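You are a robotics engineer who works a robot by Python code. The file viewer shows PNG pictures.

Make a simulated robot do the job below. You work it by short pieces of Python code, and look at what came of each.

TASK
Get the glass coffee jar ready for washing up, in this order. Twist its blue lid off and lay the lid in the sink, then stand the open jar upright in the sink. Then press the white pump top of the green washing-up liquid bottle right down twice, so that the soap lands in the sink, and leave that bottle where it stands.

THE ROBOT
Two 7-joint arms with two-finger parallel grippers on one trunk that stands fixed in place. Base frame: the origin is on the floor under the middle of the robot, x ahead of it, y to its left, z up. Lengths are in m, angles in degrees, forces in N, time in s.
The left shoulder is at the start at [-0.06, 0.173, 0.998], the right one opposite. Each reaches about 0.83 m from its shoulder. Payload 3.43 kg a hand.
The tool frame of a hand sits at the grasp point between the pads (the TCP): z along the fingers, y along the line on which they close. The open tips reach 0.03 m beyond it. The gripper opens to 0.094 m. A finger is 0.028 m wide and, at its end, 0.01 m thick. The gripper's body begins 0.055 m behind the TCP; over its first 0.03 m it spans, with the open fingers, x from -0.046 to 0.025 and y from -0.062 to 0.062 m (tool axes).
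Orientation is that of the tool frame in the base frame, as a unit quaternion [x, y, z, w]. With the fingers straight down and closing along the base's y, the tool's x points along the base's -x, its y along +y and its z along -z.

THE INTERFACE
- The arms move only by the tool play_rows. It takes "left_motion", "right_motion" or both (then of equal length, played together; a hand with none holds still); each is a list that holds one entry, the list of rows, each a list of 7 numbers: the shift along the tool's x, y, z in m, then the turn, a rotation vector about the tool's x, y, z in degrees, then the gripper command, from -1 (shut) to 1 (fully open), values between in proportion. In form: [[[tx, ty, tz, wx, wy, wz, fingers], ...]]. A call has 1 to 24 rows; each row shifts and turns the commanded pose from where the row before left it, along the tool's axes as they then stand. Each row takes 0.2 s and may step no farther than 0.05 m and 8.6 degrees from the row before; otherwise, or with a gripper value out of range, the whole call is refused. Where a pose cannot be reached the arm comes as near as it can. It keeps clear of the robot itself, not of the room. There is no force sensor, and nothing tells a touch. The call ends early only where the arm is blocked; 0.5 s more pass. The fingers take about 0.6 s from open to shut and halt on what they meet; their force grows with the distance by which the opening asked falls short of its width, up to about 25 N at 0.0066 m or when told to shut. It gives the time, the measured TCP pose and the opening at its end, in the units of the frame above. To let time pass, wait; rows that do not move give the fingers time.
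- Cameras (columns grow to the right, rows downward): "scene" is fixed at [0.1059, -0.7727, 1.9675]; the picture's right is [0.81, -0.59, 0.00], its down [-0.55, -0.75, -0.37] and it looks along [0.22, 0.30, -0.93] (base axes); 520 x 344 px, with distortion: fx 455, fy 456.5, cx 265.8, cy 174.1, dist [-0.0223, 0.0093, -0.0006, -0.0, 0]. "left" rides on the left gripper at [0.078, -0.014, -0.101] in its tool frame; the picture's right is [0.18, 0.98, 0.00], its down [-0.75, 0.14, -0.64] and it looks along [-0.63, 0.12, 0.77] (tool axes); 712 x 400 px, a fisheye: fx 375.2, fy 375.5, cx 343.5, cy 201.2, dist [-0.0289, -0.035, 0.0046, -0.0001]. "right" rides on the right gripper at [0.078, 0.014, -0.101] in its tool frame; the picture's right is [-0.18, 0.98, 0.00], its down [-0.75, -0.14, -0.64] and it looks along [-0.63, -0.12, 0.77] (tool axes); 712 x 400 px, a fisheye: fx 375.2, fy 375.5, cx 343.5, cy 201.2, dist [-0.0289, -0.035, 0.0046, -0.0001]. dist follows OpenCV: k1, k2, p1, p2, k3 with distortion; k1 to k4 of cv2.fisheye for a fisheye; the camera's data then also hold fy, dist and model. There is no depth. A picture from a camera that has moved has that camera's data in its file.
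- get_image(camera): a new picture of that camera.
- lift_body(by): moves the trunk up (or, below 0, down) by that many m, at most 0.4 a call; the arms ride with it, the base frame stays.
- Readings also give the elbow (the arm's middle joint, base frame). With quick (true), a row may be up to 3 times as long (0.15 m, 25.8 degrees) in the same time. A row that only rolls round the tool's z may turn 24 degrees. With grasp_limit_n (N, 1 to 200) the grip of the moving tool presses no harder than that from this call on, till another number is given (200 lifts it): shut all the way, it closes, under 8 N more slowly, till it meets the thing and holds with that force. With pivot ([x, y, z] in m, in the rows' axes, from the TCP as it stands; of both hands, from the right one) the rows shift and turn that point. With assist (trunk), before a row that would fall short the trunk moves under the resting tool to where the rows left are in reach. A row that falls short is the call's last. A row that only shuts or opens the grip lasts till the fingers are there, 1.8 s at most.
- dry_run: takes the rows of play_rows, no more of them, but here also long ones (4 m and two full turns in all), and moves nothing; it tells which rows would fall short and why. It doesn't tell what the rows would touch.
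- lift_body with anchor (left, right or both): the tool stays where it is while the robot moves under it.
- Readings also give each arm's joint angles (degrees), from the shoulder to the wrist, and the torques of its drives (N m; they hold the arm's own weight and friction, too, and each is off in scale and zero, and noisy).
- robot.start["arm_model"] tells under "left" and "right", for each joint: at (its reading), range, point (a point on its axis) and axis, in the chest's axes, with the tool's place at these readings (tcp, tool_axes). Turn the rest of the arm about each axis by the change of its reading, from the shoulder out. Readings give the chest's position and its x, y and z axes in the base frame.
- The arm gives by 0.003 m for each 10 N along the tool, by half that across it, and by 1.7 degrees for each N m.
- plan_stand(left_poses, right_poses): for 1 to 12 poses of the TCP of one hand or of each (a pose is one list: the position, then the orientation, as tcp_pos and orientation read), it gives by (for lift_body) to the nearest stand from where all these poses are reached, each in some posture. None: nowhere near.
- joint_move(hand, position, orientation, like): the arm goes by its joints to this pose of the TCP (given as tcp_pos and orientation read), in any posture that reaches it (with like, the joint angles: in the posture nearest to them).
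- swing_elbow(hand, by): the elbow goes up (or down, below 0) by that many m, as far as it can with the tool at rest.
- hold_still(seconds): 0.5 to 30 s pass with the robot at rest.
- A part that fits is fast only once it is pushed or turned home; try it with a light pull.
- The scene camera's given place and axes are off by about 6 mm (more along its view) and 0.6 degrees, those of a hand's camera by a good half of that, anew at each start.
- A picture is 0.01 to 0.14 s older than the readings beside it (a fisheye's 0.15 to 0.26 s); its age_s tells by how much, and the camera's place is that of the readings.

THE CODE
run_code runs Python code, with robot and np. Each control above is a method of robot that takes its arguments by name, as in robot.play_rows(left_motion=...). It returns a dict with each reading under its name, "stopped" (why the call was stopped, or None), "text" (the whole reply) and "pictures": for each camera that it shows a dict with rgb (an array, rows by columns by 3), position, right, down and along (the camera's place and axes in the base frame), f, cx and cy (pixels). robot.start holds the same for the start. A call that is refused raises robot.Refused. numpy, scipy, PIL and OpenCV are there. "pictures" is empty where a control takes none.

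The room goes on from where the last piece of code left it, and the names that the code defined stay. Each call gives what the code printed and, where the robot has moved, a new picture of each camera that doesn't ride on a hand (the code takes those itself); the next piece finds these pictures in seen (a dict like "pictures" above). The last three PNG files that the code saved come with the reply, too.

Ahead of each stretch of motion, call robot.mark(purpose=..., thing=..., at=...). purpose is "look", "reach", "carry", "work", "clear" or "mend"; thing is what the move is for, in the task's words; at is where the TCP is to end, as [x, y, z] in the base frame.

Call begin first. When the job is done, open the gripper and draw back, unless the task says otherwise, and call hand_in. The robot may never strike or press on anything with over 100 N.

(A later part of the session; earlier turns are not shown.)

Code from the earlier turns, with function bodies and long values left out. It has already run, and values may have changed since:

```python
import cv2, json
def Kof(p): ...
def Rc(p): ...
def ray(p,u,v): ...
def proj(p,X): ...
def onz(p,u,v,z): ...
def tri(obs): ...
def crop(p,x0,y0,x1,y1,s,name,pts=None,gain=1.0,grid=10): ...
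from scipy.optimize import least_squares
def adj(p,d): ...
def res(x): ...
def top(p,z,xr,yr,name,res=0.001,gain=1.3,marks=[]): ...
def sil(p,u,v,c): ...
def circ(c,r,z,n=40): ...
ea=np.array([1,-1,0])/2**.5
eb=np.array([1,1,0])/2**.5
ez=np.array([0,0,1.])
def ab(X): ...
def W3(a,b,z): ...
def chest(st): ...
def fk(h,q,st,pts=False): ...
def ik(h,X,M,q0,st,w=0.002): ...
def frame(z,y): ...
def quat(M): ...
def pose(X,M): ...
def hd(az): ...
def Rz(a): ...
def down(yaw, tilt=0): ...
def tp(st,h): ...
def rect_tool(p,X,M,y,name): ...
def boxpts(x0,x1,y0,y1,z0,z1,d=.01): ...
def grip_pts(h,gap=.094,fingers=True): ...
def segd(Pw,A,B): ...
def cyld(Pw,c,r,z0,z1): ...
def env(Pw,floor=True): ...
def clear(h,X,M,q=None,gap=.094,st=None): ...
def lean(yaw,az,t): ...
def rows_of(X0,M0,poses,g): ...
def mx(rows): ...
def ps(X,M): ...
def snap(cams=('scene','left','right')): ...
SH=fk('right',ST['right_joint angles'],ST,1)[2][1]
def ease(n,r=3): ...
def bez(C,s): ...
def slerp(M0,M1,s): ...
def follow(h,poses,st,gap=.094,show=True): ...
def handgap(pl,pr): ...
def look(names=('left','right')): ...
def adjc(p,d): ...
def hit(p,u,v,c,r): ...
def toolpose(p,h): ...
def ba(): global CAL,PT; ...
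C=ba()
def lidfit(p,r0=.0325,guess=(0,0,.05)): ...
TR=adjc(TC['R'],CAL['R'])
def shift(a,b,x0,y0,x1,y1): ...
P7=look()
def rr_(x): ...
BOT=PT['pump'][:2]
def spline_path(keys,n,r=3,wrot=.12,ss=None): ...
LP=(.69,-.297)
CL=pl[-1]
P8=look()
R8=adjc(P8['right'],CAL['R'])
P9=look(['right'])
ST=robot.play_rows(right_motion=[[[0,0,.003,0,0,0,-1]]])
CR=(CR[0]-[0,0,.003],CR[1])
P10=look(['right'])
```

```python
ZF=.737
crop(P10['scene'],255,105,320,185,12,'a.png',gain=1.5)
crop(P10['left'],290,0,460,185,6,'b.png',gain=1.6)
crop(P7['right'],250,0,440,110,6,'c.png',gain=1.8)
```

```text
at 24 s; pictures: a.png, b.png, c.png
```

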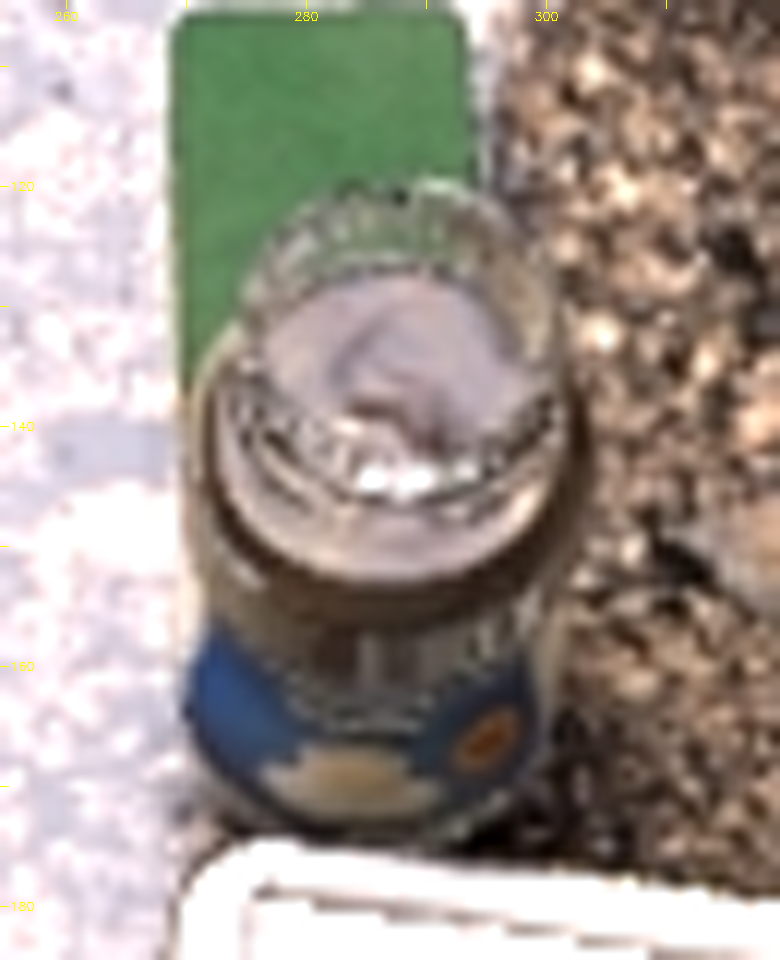

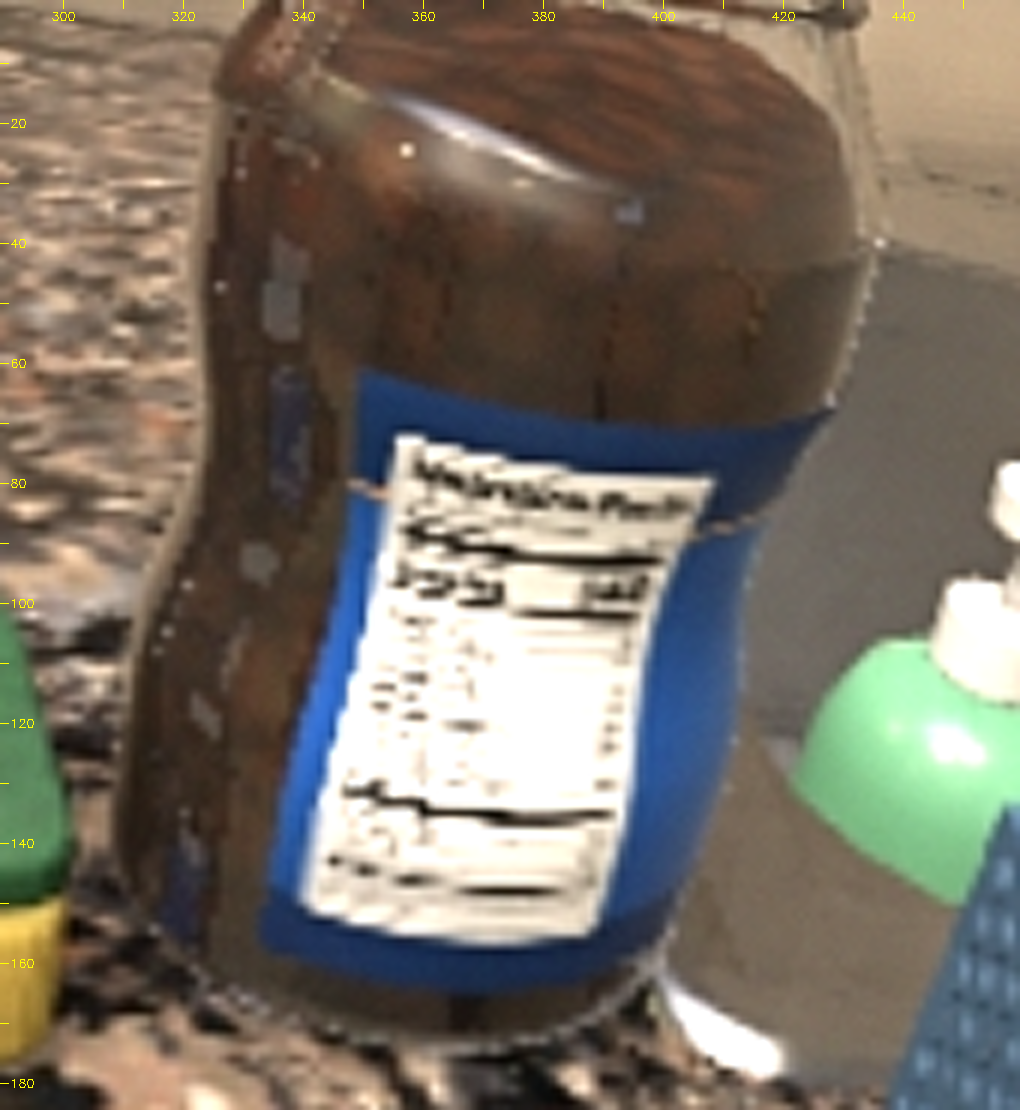

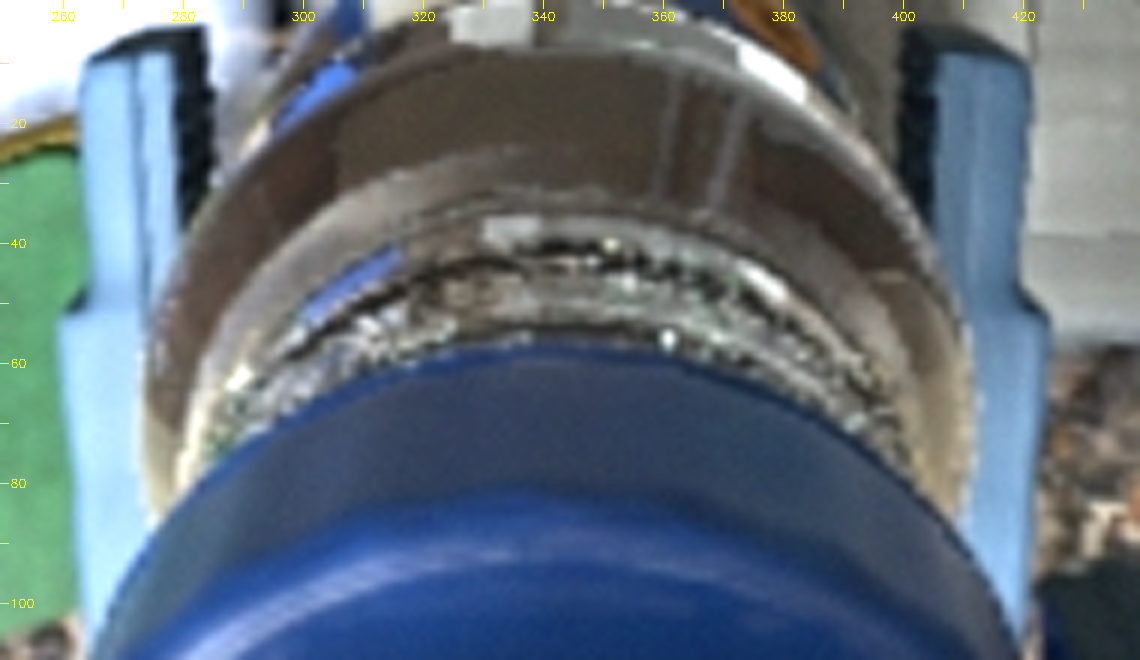

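```python
Sc=C['S0'];L10=adjc(P10['left'],CAL['L'])
J2=onz(Sc,287.8,131.4,1.071)[:2];print('rim',J2,ab(np.r_[J2,0]),[np.linalg.norm(onz(Sc,u,v,1.071)[:2]-J2).round(4) for u,v in[(274.5,131),(301,131),(288,119.6)]])
print('left',[sil(L10,u,v,J2) for u,v in [(324,17),(321.5,45),(322,75),(311,108),(308.5,135)]])
print('right',[sil(L10,u,v,J2) for u,v in [(434,2),(436.5,35),(429,65),(415,92),(413,120),(405,145)]])
print('bead',[hit(L10,u,v,J2,.031).round(4) for u,v in[(420,3),(428,4)]],'base',[hit(L10,368,175,J2,r_).round(4) for r_ in(.032,.035)])
print('S',[sil(Sc,u,v,J2) for u,v in [(270,145),(304.3,144),(269.8,164),(300.5,165)]])
```

```text
rim [ 0.4147 -0.4331] [ 0.5995 -0.013   0.    ] [np.float64(0.0292), np.float64(0.0291), np.float64(0.0292)]
left [(0.0398, 1.015), (0.038, 0.9933), (0.0337, 0.9691), (0.0376, 0.9396), (0.0361, 0.9139)]
right [(0.0308, 1.0446), (0.0389, 1.0221), (0.0403, 0.9987), (0.0367, 0.9745), (0.0419, 0.9519), (0.0424, 0.9282)]
bead [array([ 0.3852, -0.4235,  1.0444]), array([ 0.3837, -0.4317,  1.0443])] base [array([ 0.3851, -0.421 ,  0.9043]), array([ 0.3833, -0.4176,  0.9073])]
S [(0.0384, 0.9995), (0.0406, 1.0236), (0.0378, 0.8855), (0.0408, 0.9003)]
at 24 s; pictures: none, as the robot has not moved
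```

```python
def far(az,t): return down(az,t)@Rz(180)     # fingers lean along hd(az), camera on the far side
AZ=-68;MJ=far(AZ,20)
XJ=np.r_[J2,1.049]+.004*hd(AZ)-.03*MJ[:,2];print(XJ)
keys=[CR,(W3(*LP,.86),down(107)),(W3(.688,-.29,.95),lean(108,-60,4)),(W3(.664,-.225,1.065),lean(110,-65,11)),(W3(.612,-.085,1.142),lean(112,-68,18)),(XJ-.05*MJ[:,2],MJ),(XJ,MJ)]
v=np.array([.2,.45,.75]+[1]*13+[.85,.7,.55,.45,.35,.25,.12]);ss=np.clip(np.cumsum(v)/v.sum(),0,1)
pr=[CR]+spline_path(keys,23,ss=ss)
rr=rows_of(*CR,pr,.85);print(mx(rr))
Q=follow('right',pr,ST,gap=.087)
def jard(Pw,c,z0):
    return np.minimum(np.minimum(cyld(Pw,c,.041,z0,z0+.122),cyld(Pw,c,.035,z0,z0+.134)),cyld(Pw,c,.031,z0,z0+.165))
print([round(float(jard(grip_pts('right',.087)@M.T+X,J2,.907).min()),3) for X,M in pr[-10:]])
print(handgap([CL]*len(pr),pr)[-8:])
print(robot.dry_run(right_motion=[rr])['text'])
for a_,b_,az in [(.70,-.41,-80),(.705,-.42,-85)]:
    Mp=far(az,20);Xp=W3(a_,b_,1.049-.17)+.004*hd(az)-.03*Mp[:,2]
    q,e,an=ik('right',Xp,Mp,Q[3],ST);print(q.round(0),e,np.linalg.norm(Xp-.205*Mp[:,2]-SH),clear('right',Xp,Mp,q))
```

```text
[ 0.4124 -0.4273  1.0772]
(np.float64(0.0383), np.float64(2.01))
0 [ 0.278 -0.698  0.768] [  66.   63.   24.   35.  -31.   66. -158.] 0.0 0.0 {'counter': 0.02, 'floor': 0.0, 'bottle': 0.04, 'tap': 0.165, 'arm': 0.036}
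1 [ 0.278 -0.698  0.775] [  66.   62.   24.   36.  -31.   66. -158.] 0.0 0.0 {'counter': 0.021, 'floor': 0.008, 'bottle': 0.037, 'tap': 0.16, 'arm': 0.042}
2 [ 0.278 -0.698  0.791] [  66.   60.   24.   38.  -30.   67. -157.] 0.0 0.0 {'counter': 0.022, 'floor': 0.024, 'bottle': 0.028, 'tap': 0.148, 'arm': 0.057}
3 [ 0.278 -0.698  0.817] [  67.   57.   25.   39.  -30.   69. -157.] 0.0 0.0 {'counter': 0.025, 'floor': 0.05, 'bottle': 0.025, 'tap': 0.129, 'arm': 0.081}
4 [ 0.278 -0.698  0.853] [  67.   53.   25.   40.  -29.   72. -157.] 0.0 0.0 {'counter': 0.029, 'floor': 0.086, 'bottle': 0.026, 'tap': 0.098, 'arm': 0.09}
5 [ 0.278 -0.697  0.888] [  67.   49.   26.   42.  -29.   73. -157.] 0.0 0.0 {'counter': 0.037, 'floor': 0.121, 'bottle': 0.029, 'tap': 0.071, 'arm': 0.092}
6 [ 0.28  -0.694  0.924] [  68.   44.   27.   45.  -28.   74. -156.] 0.0 0.0 {'counter': 0.04, 'floor': 0.156, 'bottle': 0.027, 'tap': 0.054, 'arm': 0.104}
7 [ 0.282 -0.69   0.958] [  68.   39.   27.   48.  -28.   74. -156.] 0.0 0.0 {'counter': 0.047, 'floor': 0.189, 'bottle': 0.031, 'tap': 0.054, 'arm': 0.118}
8 [ 0.287 -0.679  0.991] [  68.   34.   28.   52.  -28.   73. -155.] 0.0 0.0 {'counter': 0.065, 'floor': 0.222, 'bottle': 0.048, 'tap': 0.059, 'arm': 0.135}
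9 [ 0.295 -0.662  1.023] [  67.   29.   28.   56.  -28.   73. -153.] 0.0 0.0 {'counter': 0.089, 'floor': 0.254, 'bottle': 0.078, 'tap': 0.077, 'arm': 0.157}
10 [ 0.305 -0.641  1.052] [  66.   25.   29.   60.  -28.   72. -150.] 0.0 0.0 {'counter': 0.113, 'floor': 0.282, 'bottle': 0.108, 'tap': 0.099, 'arm': 0.182}
11 [ 0.315 -0.619  1.074] [  64.   21.   30.   64.  -29.   72. -147.] 0.0 0.0 {'counter': 0.134, 'floor': 0.304, 'bottle': 0.132, 'tap': 0.122, 'arm': 0.207}
12 [ 0.327 -0.594  1.097] [  62.   17.   30.   67.  -30.   72. -144.] 0.0 0.0 {'counter': 0.155, 'floor': 0.327, 'bottle': 0.158, 'tap': 0.148, 'arm': 0.236}
13 [ 0.34  -0.565  1.117] [  58.   14.   31.   69.  -32.   73. -140.] 0.0 0.0 {'counter': 0.175, 'floor': 0.347, 'bottle': 0.187, 'tap': 0.176, 'arm': 0.27}
14 [ 0.354 -0.534  1.133] [  55.   12.   32.   71.  -34.   74. -135.] 0.0 0.0 {'counter': 0.191, 'floor': 0.363, 'bottle': 0.215, 'tap': 0.208, 'arm': 0.27}
15 [ 0.368 -0.503  1.141] [  51.   11.   34.   74.  -37.   75. -129.] 0.0 0.0 {'counter': 0.2, 'floor': 0.372, 'bottle': 0.232, 'tap': 0.24, 'arm': 0.27}
16 [ 0.383 -0.468  1.141] [  47.   10.   35.   78.  -40.   75. -122.] 0.0 0.0 {'counter': 0.199, 'floor': 0.371, 'bottle': 0.246, 'tap': 0.276, 'arm': 0.27}
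17 [ 0.397 -0.433  1.135] [  43.   11.   37.   81.  -43.   75. -115.] 0.0 0.0 {'counter': 0.193, 'floor': 0.365, 'bottle': 0.261, 'tap': 0.312, 'arm': 0.27}
18 [ 0.405 -0.414  1.128] [  40.   12.   37.   82.  -45.   75. -111.] 0.0 0.0 {'counter': 0.186, 'floor': 0.358, 'bottle': 0.267, 'tap': 0.33, 'arm': 0.27}
19 [ 0.406 -0.412  1.12 ] [  40.   12.   37.   84.  -46.   74. -110.] 0.0 0.0 {'counter': 0.178, 'floor': 0.35, 'bottle': 0.263, 'tap': 0.332, 'arm': 0.27}
20 [ 0.408 -0.415  1.107] [  41.   13.   37.   85.  -47.   72. -109.] 0.0 0.0 {'counter': 0.165, 'floor': 0.337, 'bottle': 0.252, 'tap': 0.328, 'arm': 0.27}
21 [ 0.41  -0.42   1.093] [  41.   14.   36.   86.  -47.   70. -109.] 0.0 0.0 {'counter': 0.151, 'floor': 0.323, 'bottle': 0.24, 'tap': 0.322, 'arm': 0.27}
22 [ 0.412 -0.425  1.082] [  42.   14.   36.   86.  -48.   69. -109.] 0.0 0.0 {'counter': 0.14, 'floor': 0.312, 'bottle': 0.229, 'tap': 0.316, 'arm': 0.27}
23 [ 0.412 -0.427  1.077] [  42.   15.   35.   87.  -48.   68. -109.] 0.0 0.0 {'counter': 0.135, 'floor': 0.307, 'bottle': 0.224, 'tap': 0.313, 'arm': 0.27}
[0.055, 0.04, 0.036, 0.03, 0.029, 0.024, 0.014, 0.011, 0.012, 0.01]
[0.159, 0.134, 0.119, 0.113, 0.108, 0.106, 0.106, 0.107]
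every row is in reach
[  77.   40.   23.   56.  -31.   49. -153.] 7.688618336114374e-05 0.5797632531047092 {'counter': 0.035, 'floor': 0.137, 'bottle': 0.115, 'tap': 0.124, 'arm': 0.143}
[  76.   43.   21.   50.  -32.   52. -149.] 7.017477778007106e-05 0.5899088931113696 {'counter': 0.037, 'floor': 0.137, 'bottle': 0.121, 'tap': 0.117, 'arm': 0.138}
at 24 s; pictures: scene
```

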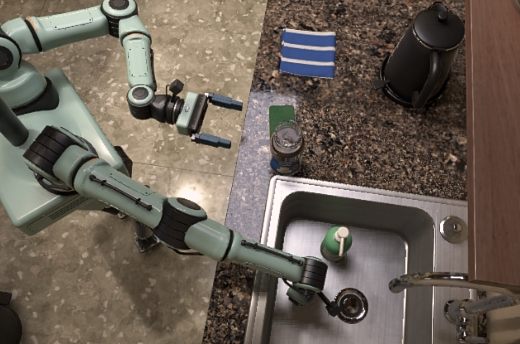

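```python
keys=[CR,(W3(*LP,.86),down(107)),(W3(.688,-.29,.95),lean(108,-60,4)),(W3(.664,-.225,1.065),lean(110,-65,11)),(W3(.612,-.085,1.14),lean(112,-68,18)),(XJ+[0,0,.048],MJ),(XJ,MJ)]
pr=[CR]+spline_path(keys,23,ss=ss)
rr=rows_of(*CR,pr,.85);print(mx(rr))
print([round(float(jard(grip_pts('right',.087)@M.T+X,J2,.907).min()),3) for X,M in pr[-10:]])
d=robot.dry_run(right_motion=[rr])['text'];print(d);assert 'every row' in d
robot.mark(purpose='clear',thing='blue lid',at=list(map(float,CR[0])))
ST=robot.play_rows(right_motion=[rr[:1]]);print(ST['right_finger_gap'])
robot.mark(purpose='reach',thing='open glass coffee jar',at=list(map(float,XJ)))
ST=robot.play_rows(right_motion=[rr[1:]]);print(ST['text']);CR=pr[-1]
P11=look()
crop(P11['scene'],230,100,420,344,5,'a.png',gain=1.3)
```

```text
(np.float64(0.0377), np.float64(1.95))
[0.06, 0.04, 0.035, 0.03, 0.026, 0.021, 0.014, 0.013, 0.013, 0.01]
every row is in reach
0.0865
t: 29.5
left_tcp_pos: [0.3321, -0.2978, 1.003]
left_orientation: [0.658, -0.307, 0.623, 0.292]
left_finger_gap: 0.0939
left_joint angles: [3.7, 97.8, 71.2, 116.0, -4.5, -65.0, 81.0]
left_joint torques: [-4.72, -7.66, 8.33, 1.23, -1.17, 0.24, -0.01]
left_elbow: [0.289, 0.1457, 0.9837]
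right_tcp_pos: [0.4147, -0.4295, 1.0779]
right_orientation: [0.817, -0.551, 0.141, 0.099]
right_finger_gap: 0.0865
right_joint angles: [42.2, 15.7, 36.7, 85.4, -48.9, 69.2, -108.5]
right_joint torques: [-3.8, -14.04, 3.92, -4.58, -0.62, -0.11, 0.14]
right_elbow: [0.0952, -0.3371, 1.3142]
right joints allow a turn about the tool's z of: [280.0, -70.0]
trunk travel left (down, up): [-0.33, 0.005]
chest position: [-0.0552, 0.0001, 1.0585]
chest axes: [[0.997, 0.0, -0.078], [0.0, 1.0, 0.0], [0.078, 0.0, 0.997]]
at 29 s; pictures: scene, left.png, right.png, a.png
```

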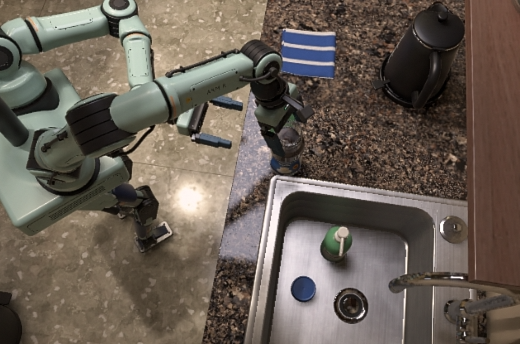

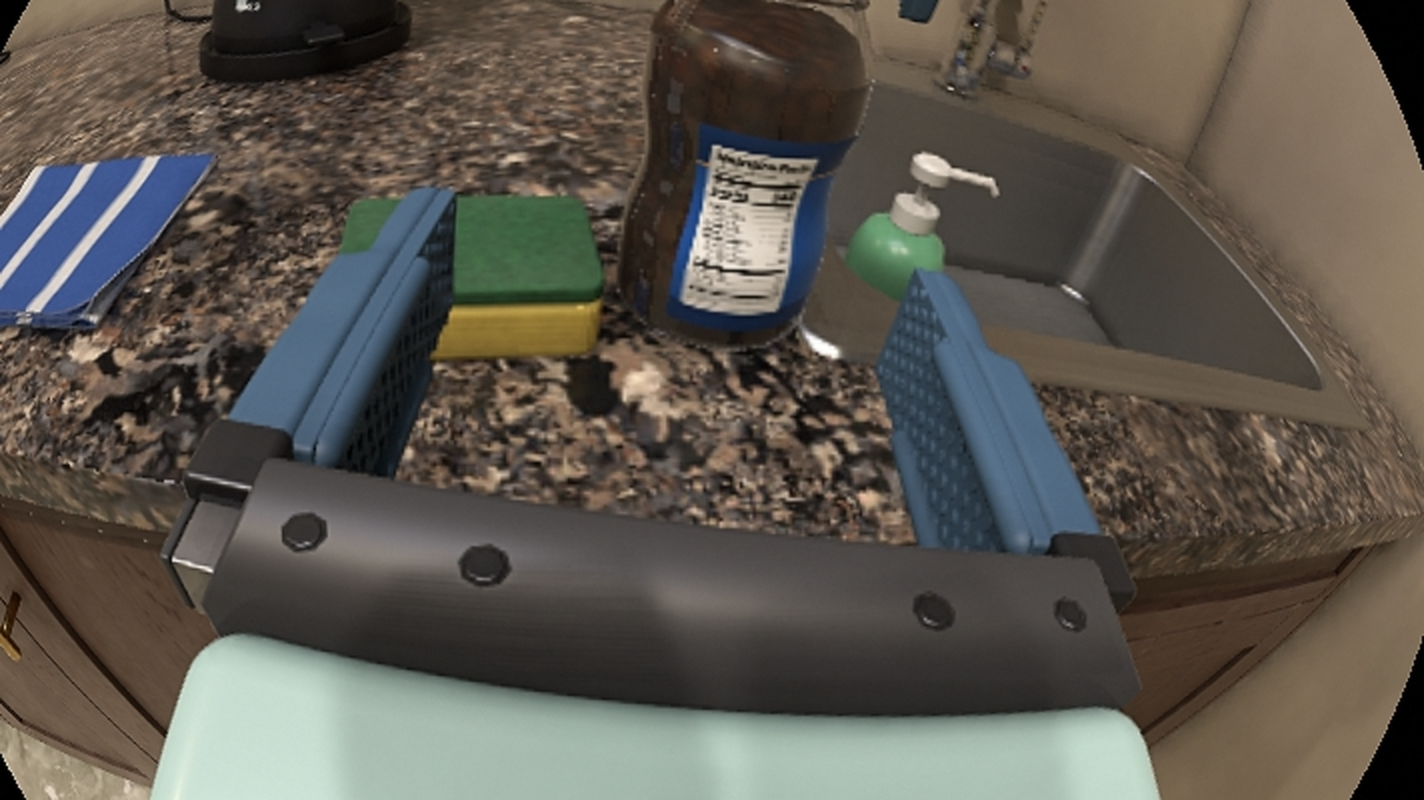

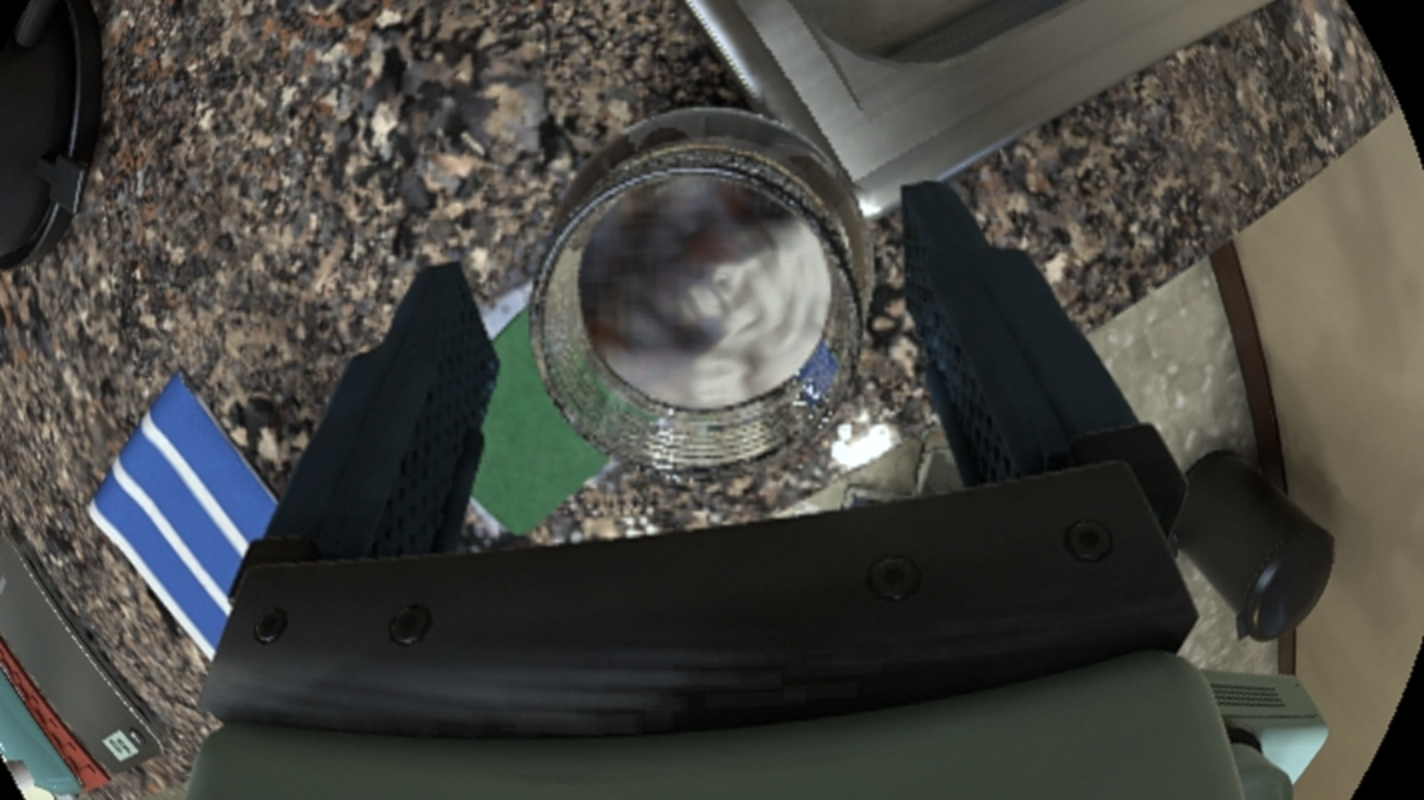

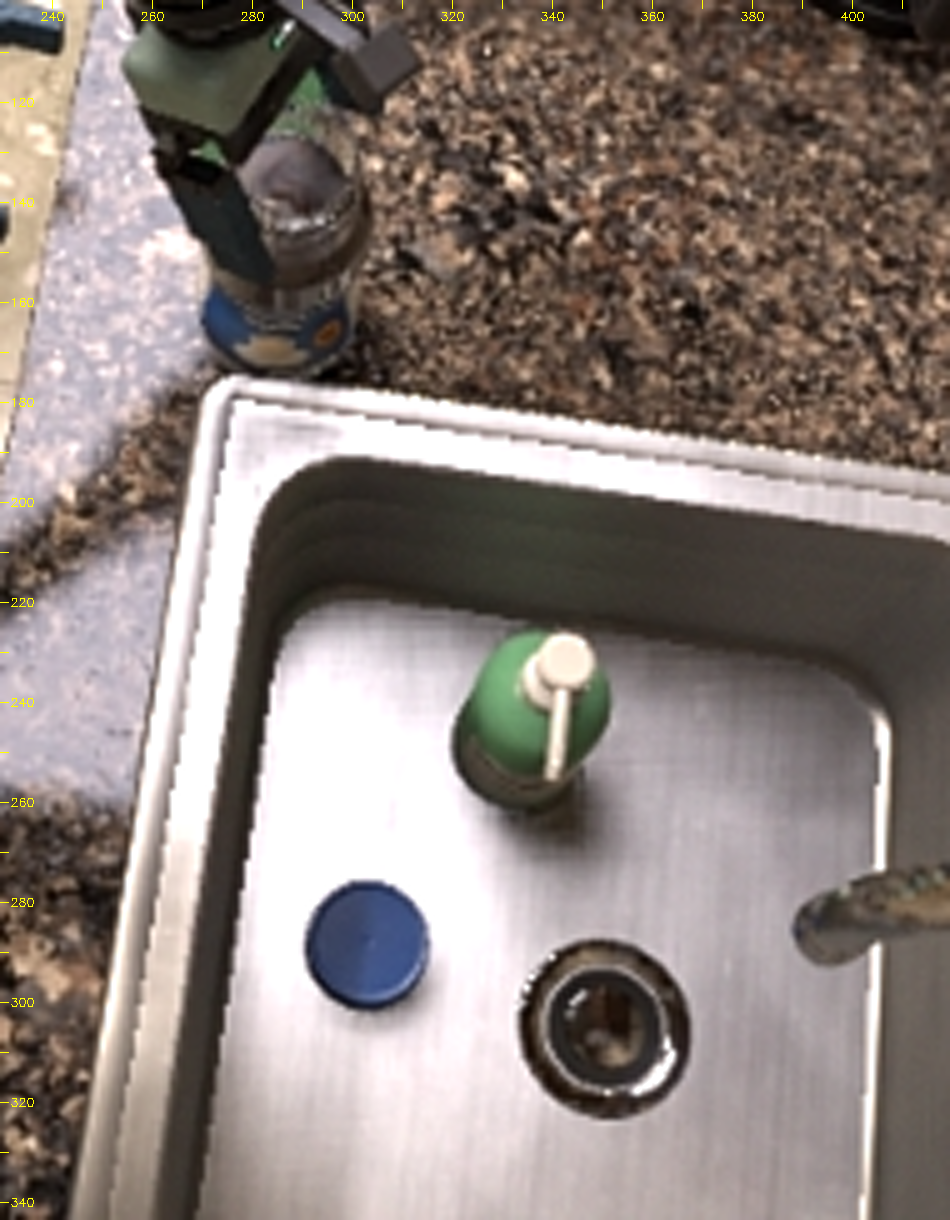

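```python
pts=[(265,156),(429.5,162),(346,236),(350,82),(290,212),(405,212),(288,103),(410,105)]
up=MJ.T@ez
def f(x):
    r=[]
    for u,v in pts:
        o,d=ray(TR,u,v);X=o+d*((x[:3]-o)@up)/(d@up);r.append((np.linalg.norm(X-x[:3])-.0295)*1000)
    return np.array(r)
so=least_squares(f,[0,0,.005]);print(so.x,so.fun.round(1),'planned',MJ.T@(np.r_[J2,1.071]-XJ))
Xc=so.x;ring=(circ([0,0],.0295,0,60))@MJ+Xc
pp=dict(TR);pp['rgb']=P11['right']['rgb']
crop(pp,220,40,480,260,5,'a.png',proj(pp,np.vstack([ring,ring-.024*up])),gain=1.3)
```

```text
[0.0006 0.0016 0.0108] [ 0.5  0.4 -0.1 -1.1 -0.1 -0.5  0.1  0.7] planned [0.0038 0.     0.008 ]
at 29 s; pictures: a.png
```

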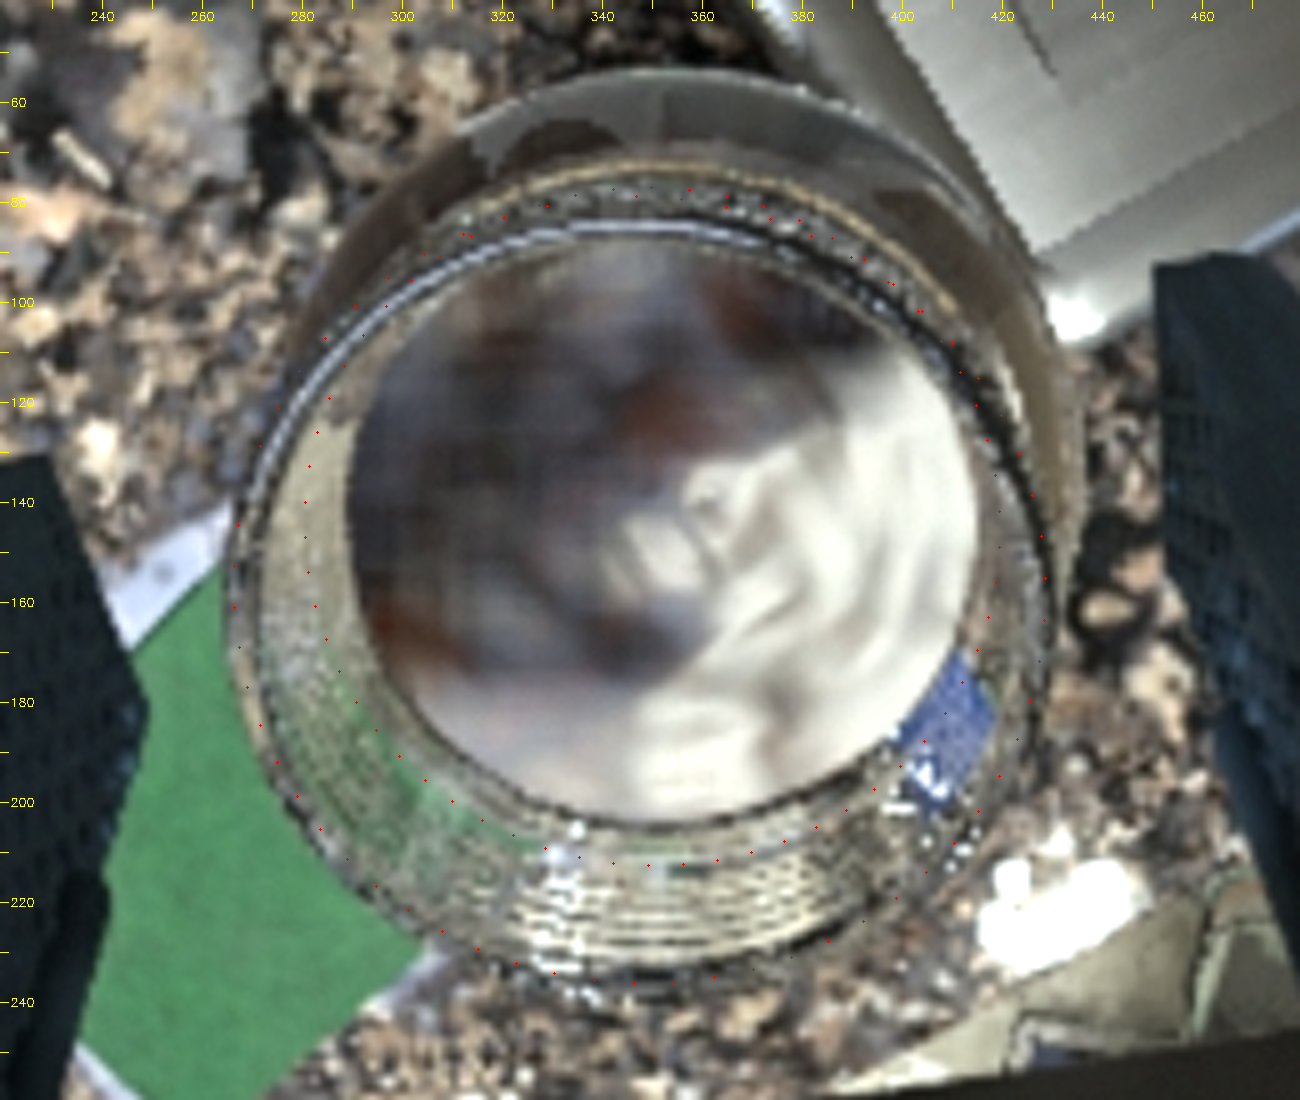

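```python
robot.mark(purpose='reach',thing='open glass coffee jar',at=list(map(float,XJ)))
ST=robot.play_rows(right_motion=[[[0,0,0,0,0,0,-1]]]);print(ST['text'])
P12=look()
print('shoulder',shift(P11['left'],P12['left'],310,10,445,70),'label',shift(P11['left'],P12['left'],335,100,405,165),'bg',shift(P11['left'],P12['left'],240,190,400,250))
JP=(.705,-.415);AZP=-82
Mp=far(AZP,20);off=Rz(AZP-AZ)@(XJ-np.r_[J2,.907])
def jk(a,b,z,az): return (W3(a,b,z)+Rz(az-AZ)@(XJ-np.r_[J2,.907]),far(az,20))
a0,b0=ab(np.r_[J2,0])[:2]
keys=[CR,jk(a0,b0,.945,AZ),jk(.635,-.13,.965,-71),jk(.68,-.30,.955,-77),jk(.703,-.405,.89,-81),jk(*JP,.80,AZP),jk(*JP,.7385,AZP)]
v=np.array([.2,.45,.7,.9]+[1]*13+[.9,.75,.6,.45,.33,.2,.1]);ss=np.clip(np.cumsum(v)/v.sum(),0,1)
pr=spline_path(keys,24,ss=ss)
rr=rows_of(*CR,pr,-1);print(mx(rr))
Q=follow('right',pr,ST,gap=.06)
jp=(np.vstack([circ(J2,.041,z,24) for z in np.arange(.907,1.04,.01)])-XJ)@MJ
LID=onz(Sc,303.3,288,.764);print('lid',ab(LID))
print([{k:round(float(x.min()),3) for k,x in dict(env(jp@M.T+X),lid=cyld(jp@M.T+X,LID,.033,.737,.765)).items() if x.min()<.04} for X,M in pr])
print(robot.dry_run(right_motion=[rr])['text'])
```

```text
t: 30.4
left_tcp_pos: [0.3319, -0.2978, 1.003]
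left_orientation: [0.658, -0.307, 0.623, 0.292]
left_finger_gap: 0.0939
left_joint angles: [3.7, 97.8, 71.2, 116.0, -4.5, -65.0, 81.0]
left_joint torques: [-4.58, -7.91, 8.29, 1.28, -1.19, 0.24, 0.01]
left_elbow: [0.289, 0.1457, 0.9837]
right_tcp_pos: [0.4148, -0.4294, 1.0788]
right_orientation: [0.818, -0.549, 0.14, 0.102]
right_finger_gap: 0.0592
right_joint angles: [41.9, 15.8, 36.6, 85.2, -49.3, 69.8, -108.4]
right_joint torques: [-4.02, -13.5, 4.43, -4.63, -0.1, -0.37, 0.14]
right_elbow: [0.0952, -0.3371, 1.3142]
right joints allow a turn about the tool's z of: [280.0, -70.0]
trunk travel left (down, up): [-0.33, 0.005]
chest position: [-0.0553, 0.0, 1.0585]
chest axes: [[0.997, 0.0, -0.0778], [0.0, 1.0, 0.0001], [0.0778, -0.0001, 0.997]]
shoulder [-2.19 -0.39] label [-4.21 -1.49] bg [-0.48 -0.18]
(np.float64(0.043), np.float64(1.19))
0 [ 0.412 -0.427  1.085] [  42.   15.   37.   85.  -48.   70. -109.] 0.0 0.0 {'counter': 0.143, 'floor': 0.315, 'bottle': 0.231, 'tap': 0.313, 'arm': 0.269}
1 [ 0.412 -0.427  1.103] [  42.   14.   37.   83.  -47.   72. -110.] 0.0 0.0 {'counter': 0.161, 'floor': 0.333, 'bottle': 0.242, 'tap': 0.315, 'arm': 0.269}
2 [ 0.412 -0.428  1.117] [  41.   14.   38.   81.  -47.   74. -112.] 0.0 0.0 {'counter': 0.175, 'floor': 0.347, 'bottle': 0.251, 'tap': 0.316, 'arm': 0.269}
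3 [ 0.404 -0.443  1.125] [  43.   13.   37.   79.  -45.   75. -114.] 0.0 0.0 {'counter': 0.183, 'floor': 0.355, 'bottle': 0.247, 'tap': 0.301, 'arm': 0.269}
4 [ 0.387 -0.476  1.131] [  48.   11.   36.   78.  -43.   74. -120.] 0.0 0.0 {'counter': 0.189, 'floor': 0.361, 'bottle': 0.234, 'tap': 0.269, 'arm': 0.269}
5 [ 0.366 -0.514  1.135] [  52.   11.   34.   76.  -40.   72. -126.] 0.0 0.0 {'counter': 0.193, 'floor': 0.365, 'bottle': 0.221, 'tap': 0.234, 'arm': 0.269}
6 [ 0.349 -0.546  1.135] [  56.   11.   33.   73.  -37.   72. -131.] 0.0 0.0 {'counter': 0.193, 'floor': 0.365, 'bottle': 0.209, 'tap': 0.207, 'arm': 0.269}
7 [ 0.333 -0.575  1.134] [  59.   12.   32.   71.  -35.   71. -135.] 0.0 0.0 {'counter': 0.193, 'floor': 0.364, 'bottle': 0.199, 'tap': 0.184, 'arm': 0.269}
8 [ 0.316 -0.604  1.133] [  62.   13.   31.   67.  -34.   71. -139.] 0.0 0.0 {'counter': 0.192, 'floor': 0.363, 'bottle': 0.192, 'tap': 0.161, 'arm': 0.259}
9 [ 0.299 -0.633  1.131] [  65.   15.   30.   63.  -33.   71. -143.] 0.0 0.0 {'counter': 0.191, 'floor': 0.361, 'bottle': 0.187, 'tap': 0.139, 'arm': 0.237}
10 [ 0.283 -0.662  1.128] [  67.   17.   29.   59.  -32.   72. -146.] 0.0 0.0 {'counter': 0.19, 'floor': 0.358, 'bottle': 0.18, 'tap': 0.123, 'arm': 0.218}
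11 [ 0.266 -0.688  1.125] [  69.   21.   29.   53.  -31.   74. -149.] 0.0 0.0 {'counter': 0.188, 'floor': 0.355, 'bottle': 0.177, 'tap': 0.114, 'arm': 0.202}
12 [ 0.248 -0.717  1.116] [  71.   25.   28.   47.  -31.   75. -152.] 0.0 0.0 {'counter': 0.181, 'floor': 0.346, 'bottle': 0.176, 'tap': 0.104, 'arm': 0.187}
13 [ 0.23  -0.746  1.099] [  72.   29.   28.   40.  -31.   75. -156.] 0.0 0.0 {'counter': 0.167, 'floor': 0.329, 'bottle': 0.175, 'tap': 0.098, 'arm': 0.173}
14 [ 0.215 -0.769  1.077] [  73.   34.   27.   35.  -31.   75. -158.] 0.0 0.0 {'counter': 0.148, 'floor': 0.307, 'bottle': 0.175, 'tap': 0.1, 'arm': 0.166}
15 [ 0.209 -0.779  1.054] [  74.   36.   27.   37.  -31.   72. -157.] 0.0 0.0 {'counter': 0.128, 'floor': 0.284, 'bottle': 0.168, 'tap': 0.099, 'arm': 0.161}
16 [ 0.206 -0.783  1.022] [  76.   36.   27.   42.  -31.   67. -156.] 0.0 0.0 {'counter': 0.103, 'floor': 0.252, 'bottle': 0.157, 'tap': 0.096, 'arm': 0.156}
17 [ 0.204 -0.785  0.99 ] [  77.   37.   26.   46.  -31.   62. -154.] 0.0 0.0 {'counter': 0.08, 'floor': 0.22, 'bottle': 0.148, 'tap': 0.1, 'arm': 0.152}
18 [ 0.204 -0.786  0.964] [  77.   38.   26.   49.  -32.   58. -153.] 0.0 0.0 {'counter': 0.068, 'floor': 0.194, 'bottle': 0.141, 'tap': 0.105, 'arm': 0.148}
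19 [ 0.204 -0.786  0.945] [  77.   39.   25.   50.  -32.   56. -152.] 0.0 0.0 {'counter': 0.059, 'floor': 0.175, 'bottle': 0.131, 'tap': 0.108, 'arm': 0.145}
20 [ 0.204 -0.786  0.93 ] [  77.   40.   25.   51.  -33.   54. -151.] 0.0 0.0 {'counter': 0.054, 'floor': 0.16, 'bottle': 0.125, 'tap': 0.112, 'arm': 0.143}
21 [ 0.204 -0.786  0.919] [  77.   41.   25.   52.  -33.   52. -151.] 0.0 0.0 {'counter': 0.051, 'floor': 0.149, 'bottle': 0.121, 'tap': 0.115, 'arm': 0.142}
22 [ 0.204 -0.786  0.912] [  77.   42.   24.   52.  -33.   52. -150.] 0.0 0.0 {'counter': 0.049, 'floor': 0.142, 'bottle': 0.12, 'tap': 0.117, 'arm': 0.141}
23 [ 0.204 -0.786  0.909] [  77.   42.   24.   53.  -33.   51. -150.] 0.0 0.0 {'counter': 0.046, 'floor': 0.139, 'bottle': 0.119, 'tap': 0.118, 'arm': 0.14}
lid [ 0.6939 -0.2969  0.764 ]
[{'counter': 0.006}, {'counter': 0.024}, {'counter': 0.038}, {}, {}, {}, {}, {}, {}, {}, {}, {}, {}, {}, {}, {}, {}, {}, {}, {'floor': 0.037}, {'floor': 0.022}, {'counter': 0.04, 'floor': 0.011}, {'counter': 0.039, 'floor': 0.005}, {'counter': 0.039, 'floor': 0.002}]
every row is in reach
at 30 s; pictures: scene, left.png, right.png
```

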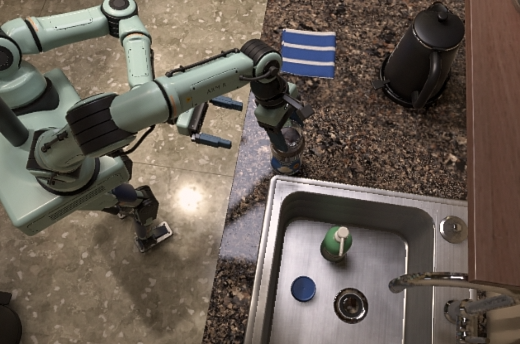

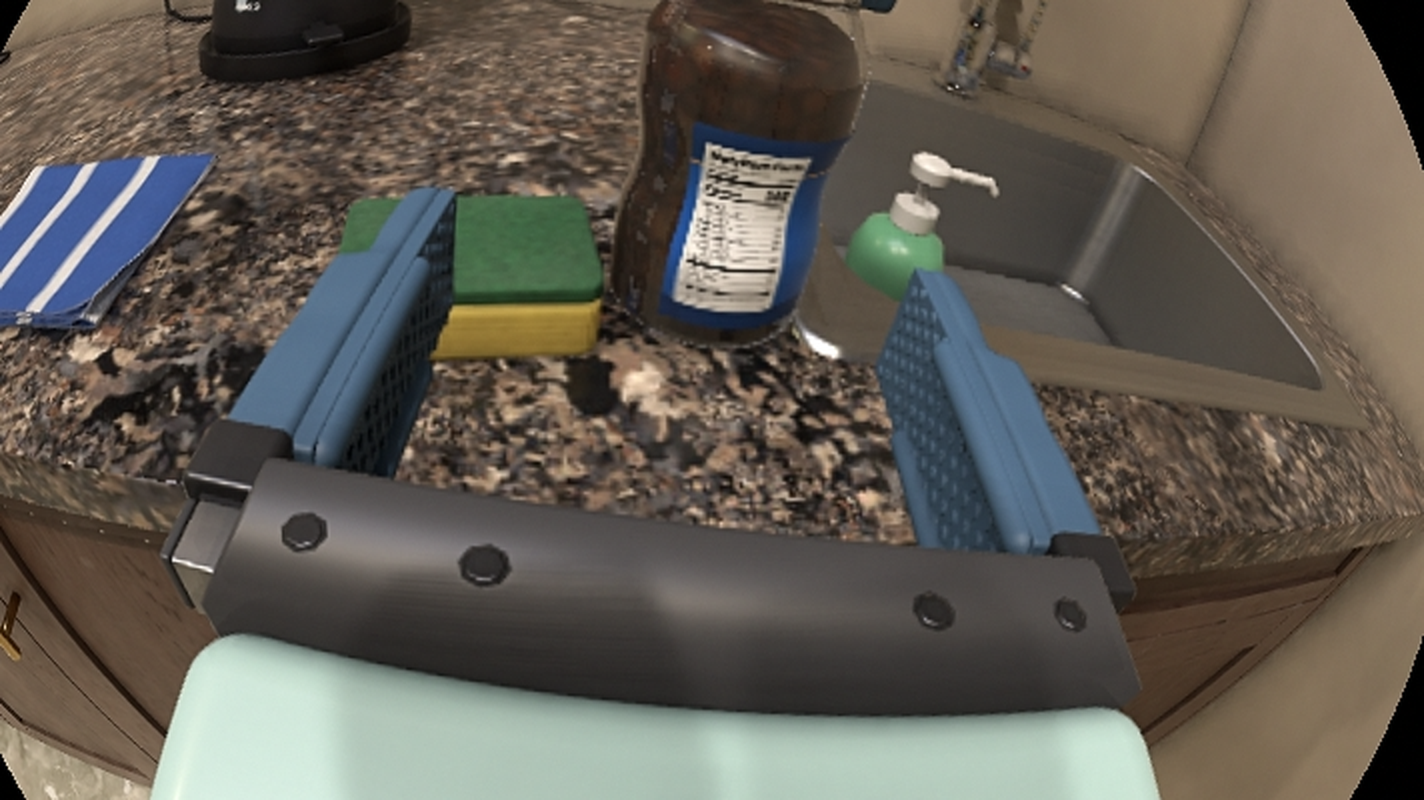

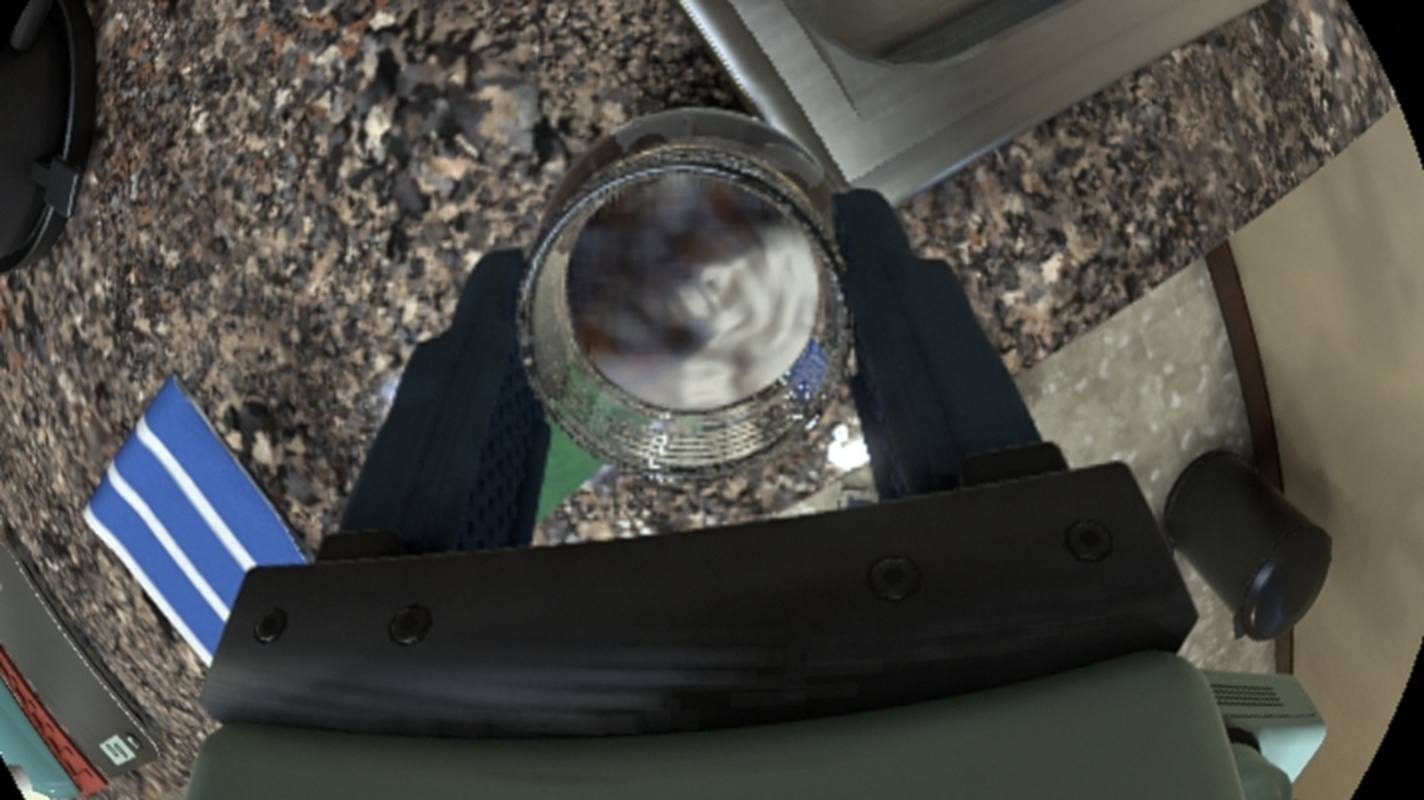

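```python
def patch(p,z,a0,a1,b0,b1):
    A,B=np.meshgrid(np.arange(a0,a1,.001),np.arange(b0,b1,.001),indexing='ij')
    uv=proj(p,A.ravel()[:,None]*ea+B.ravel()[:,None]*eb+z*ez).astype(np.float32)
    g=cv2.remap(cv2.cvtColor(p['rgb'],cv2.COLOR_RGB2GRAY).astype(np.float32),uv[:,0].reshape(A.shape),uv[:,1].reshape(A.shape),cv2.INTER_LINEAR)
    return cv2.GaussianBlur(g,(0,0),1.5)-cv2.GaussianBlur(g,(0,0),10)
R11=adjc(P11['right'],CAL['R']);L11=adjc(P11['left'],CAL['L']);S11=adjc(P11['scene'],CAL['S'])
for nm,p,q,box in [('R11-S',R11,C['S0'],(.66,.74,-.03,.06)),('R11-L11',R11,L11,(.68,.78,.04,.12)),('R11-R1',R11,C['R1'],(.68,.78,.04,.12)),('L11-R0',L11,C['R0'],(.49,.545,-.02,.07)),('L11-L1',L11,C['L1'],(.49,.545,-.02,.07))]:
    out=[]
    for z in np.arange(.896,.918,.002):
        x=patch(p,z,*box);y=patch(q,z,*box);out.append(round(float((x*y).sum()/np.sqrt((x*x).sum()*(y*y).sum())),2))
    print(nm,round(.896+.002*np.argmax(out),3),out)
```

```text
R11-S 0.916 [0.17, 0.22, 0.28, 0.35, 0.43, 0.51, 0.59, 0.65, 0.71, 0.75, 0.77, 0.76]
R11-L11 0.908 [-0.03, -0.1, -0.18, -0.2, -0.05, 0.3, 0.59, 0.43, 0.06, -0.12, -0.13, -0.04]
R11-R1 0.914 [-0.12, -0.07, -0.01, 0.06, 0.15, 0.23, 0.31, 0.38, 0.42, 0.43, 0.41, 0.37]
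L11-R0 0.906 [0.12, 0.27, 0.49, 0.72, 0.88, 0.95, 0.92, 0.8, 0.63, 0.45, 0.27, 0.1]
L11-L1 0.91 [0.41, 0.46, 0.5, 0.56, 0.61, 0.66, 0.7, 0.72, 0.72, 0.72, 0.7, 0.67]
at 30 s; pictures: none, as the robot has not moved
```

```python
keys[-1]=jk(*JP,.7355,AZP)
v=np.array([.15,.35,.6,.85]+[1]*13+[.9,.75,.6,.45,.3,.18,.08]);ss=np.clip(np.cumsum(v)/v.sum(),0,1)
pr=spline_path(keys,24,ss=ss)
rr=rows_of(*CR,pr,-1);print(mx(rr))
d=robot.dry_run(right_motion=[rr])['text'];print(d);assert 'every row' in d
robot.mark(purpose='carry',thing='open glass coffee jar',at=list(map(float,pr[-1][0])))
ST=robot.play_rows(right_motion=[rr]);print(ST['text']);CR=pr[-1];print(CR[0])
P13=look()
crop(P13['scene'],230,160,420,344,5,'a.png',gain=1.3)
print('rim in hand',shift(P12['right'],P13['right'],270,190,420,245))
```

```text
(np.float64(0.0441), np.float64(1.22))
every row is in reach
t: 35.6
left_tcp_pos: [0.3321, -0.2979, 1.0029]
left_orientation: [0.658, -0.307, 0.623, 0.292]
left_finger_gap: 0.0939
left_joint angles: [3.7, 97.9, 71.2, 116.1, -4.6, -65.1, 81.0]
left_joint torques: [-4.7, -7.75, 8.23, 1.26, -1.21, 0.22, 0.02]
left_elbow: [0.289, 0.1457, 0.9837]
right_tcp_pos: [0.2073, -0.7868, 0.9092]
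right_orientation: [0.743, -0.645, 0.131, 0.119]
right_finger_gap: 0.0592
right_joint angles: [76.9, 41.9, 24.1, 52.4, -34.1, 51.1, -149.8]
right_joint torques: [-1.59, -22.54, 2.62, -6.28, -0.48, -0.58, 0.12]
right_elbow: [0.0538, -0.4642, 1.1772]
right joints allow a turn about the tool's z of: [350.0, -30.0]
trunk travel left (down, up): [-0.33, 0.005]
chest position: [-0.055, -0.0001, 1.0587]
chest axes: [[0.997, 0.0, -0.0777], [0.0, 1.0, 0.0002], [0.0777, -0.0002, 0.997]]
[ 0.2042 -0.7858  0.9057]
rim in hand [-4.96 -3.  ]
at 36 s; pictures: scene, left.png, right.png, a.png
```

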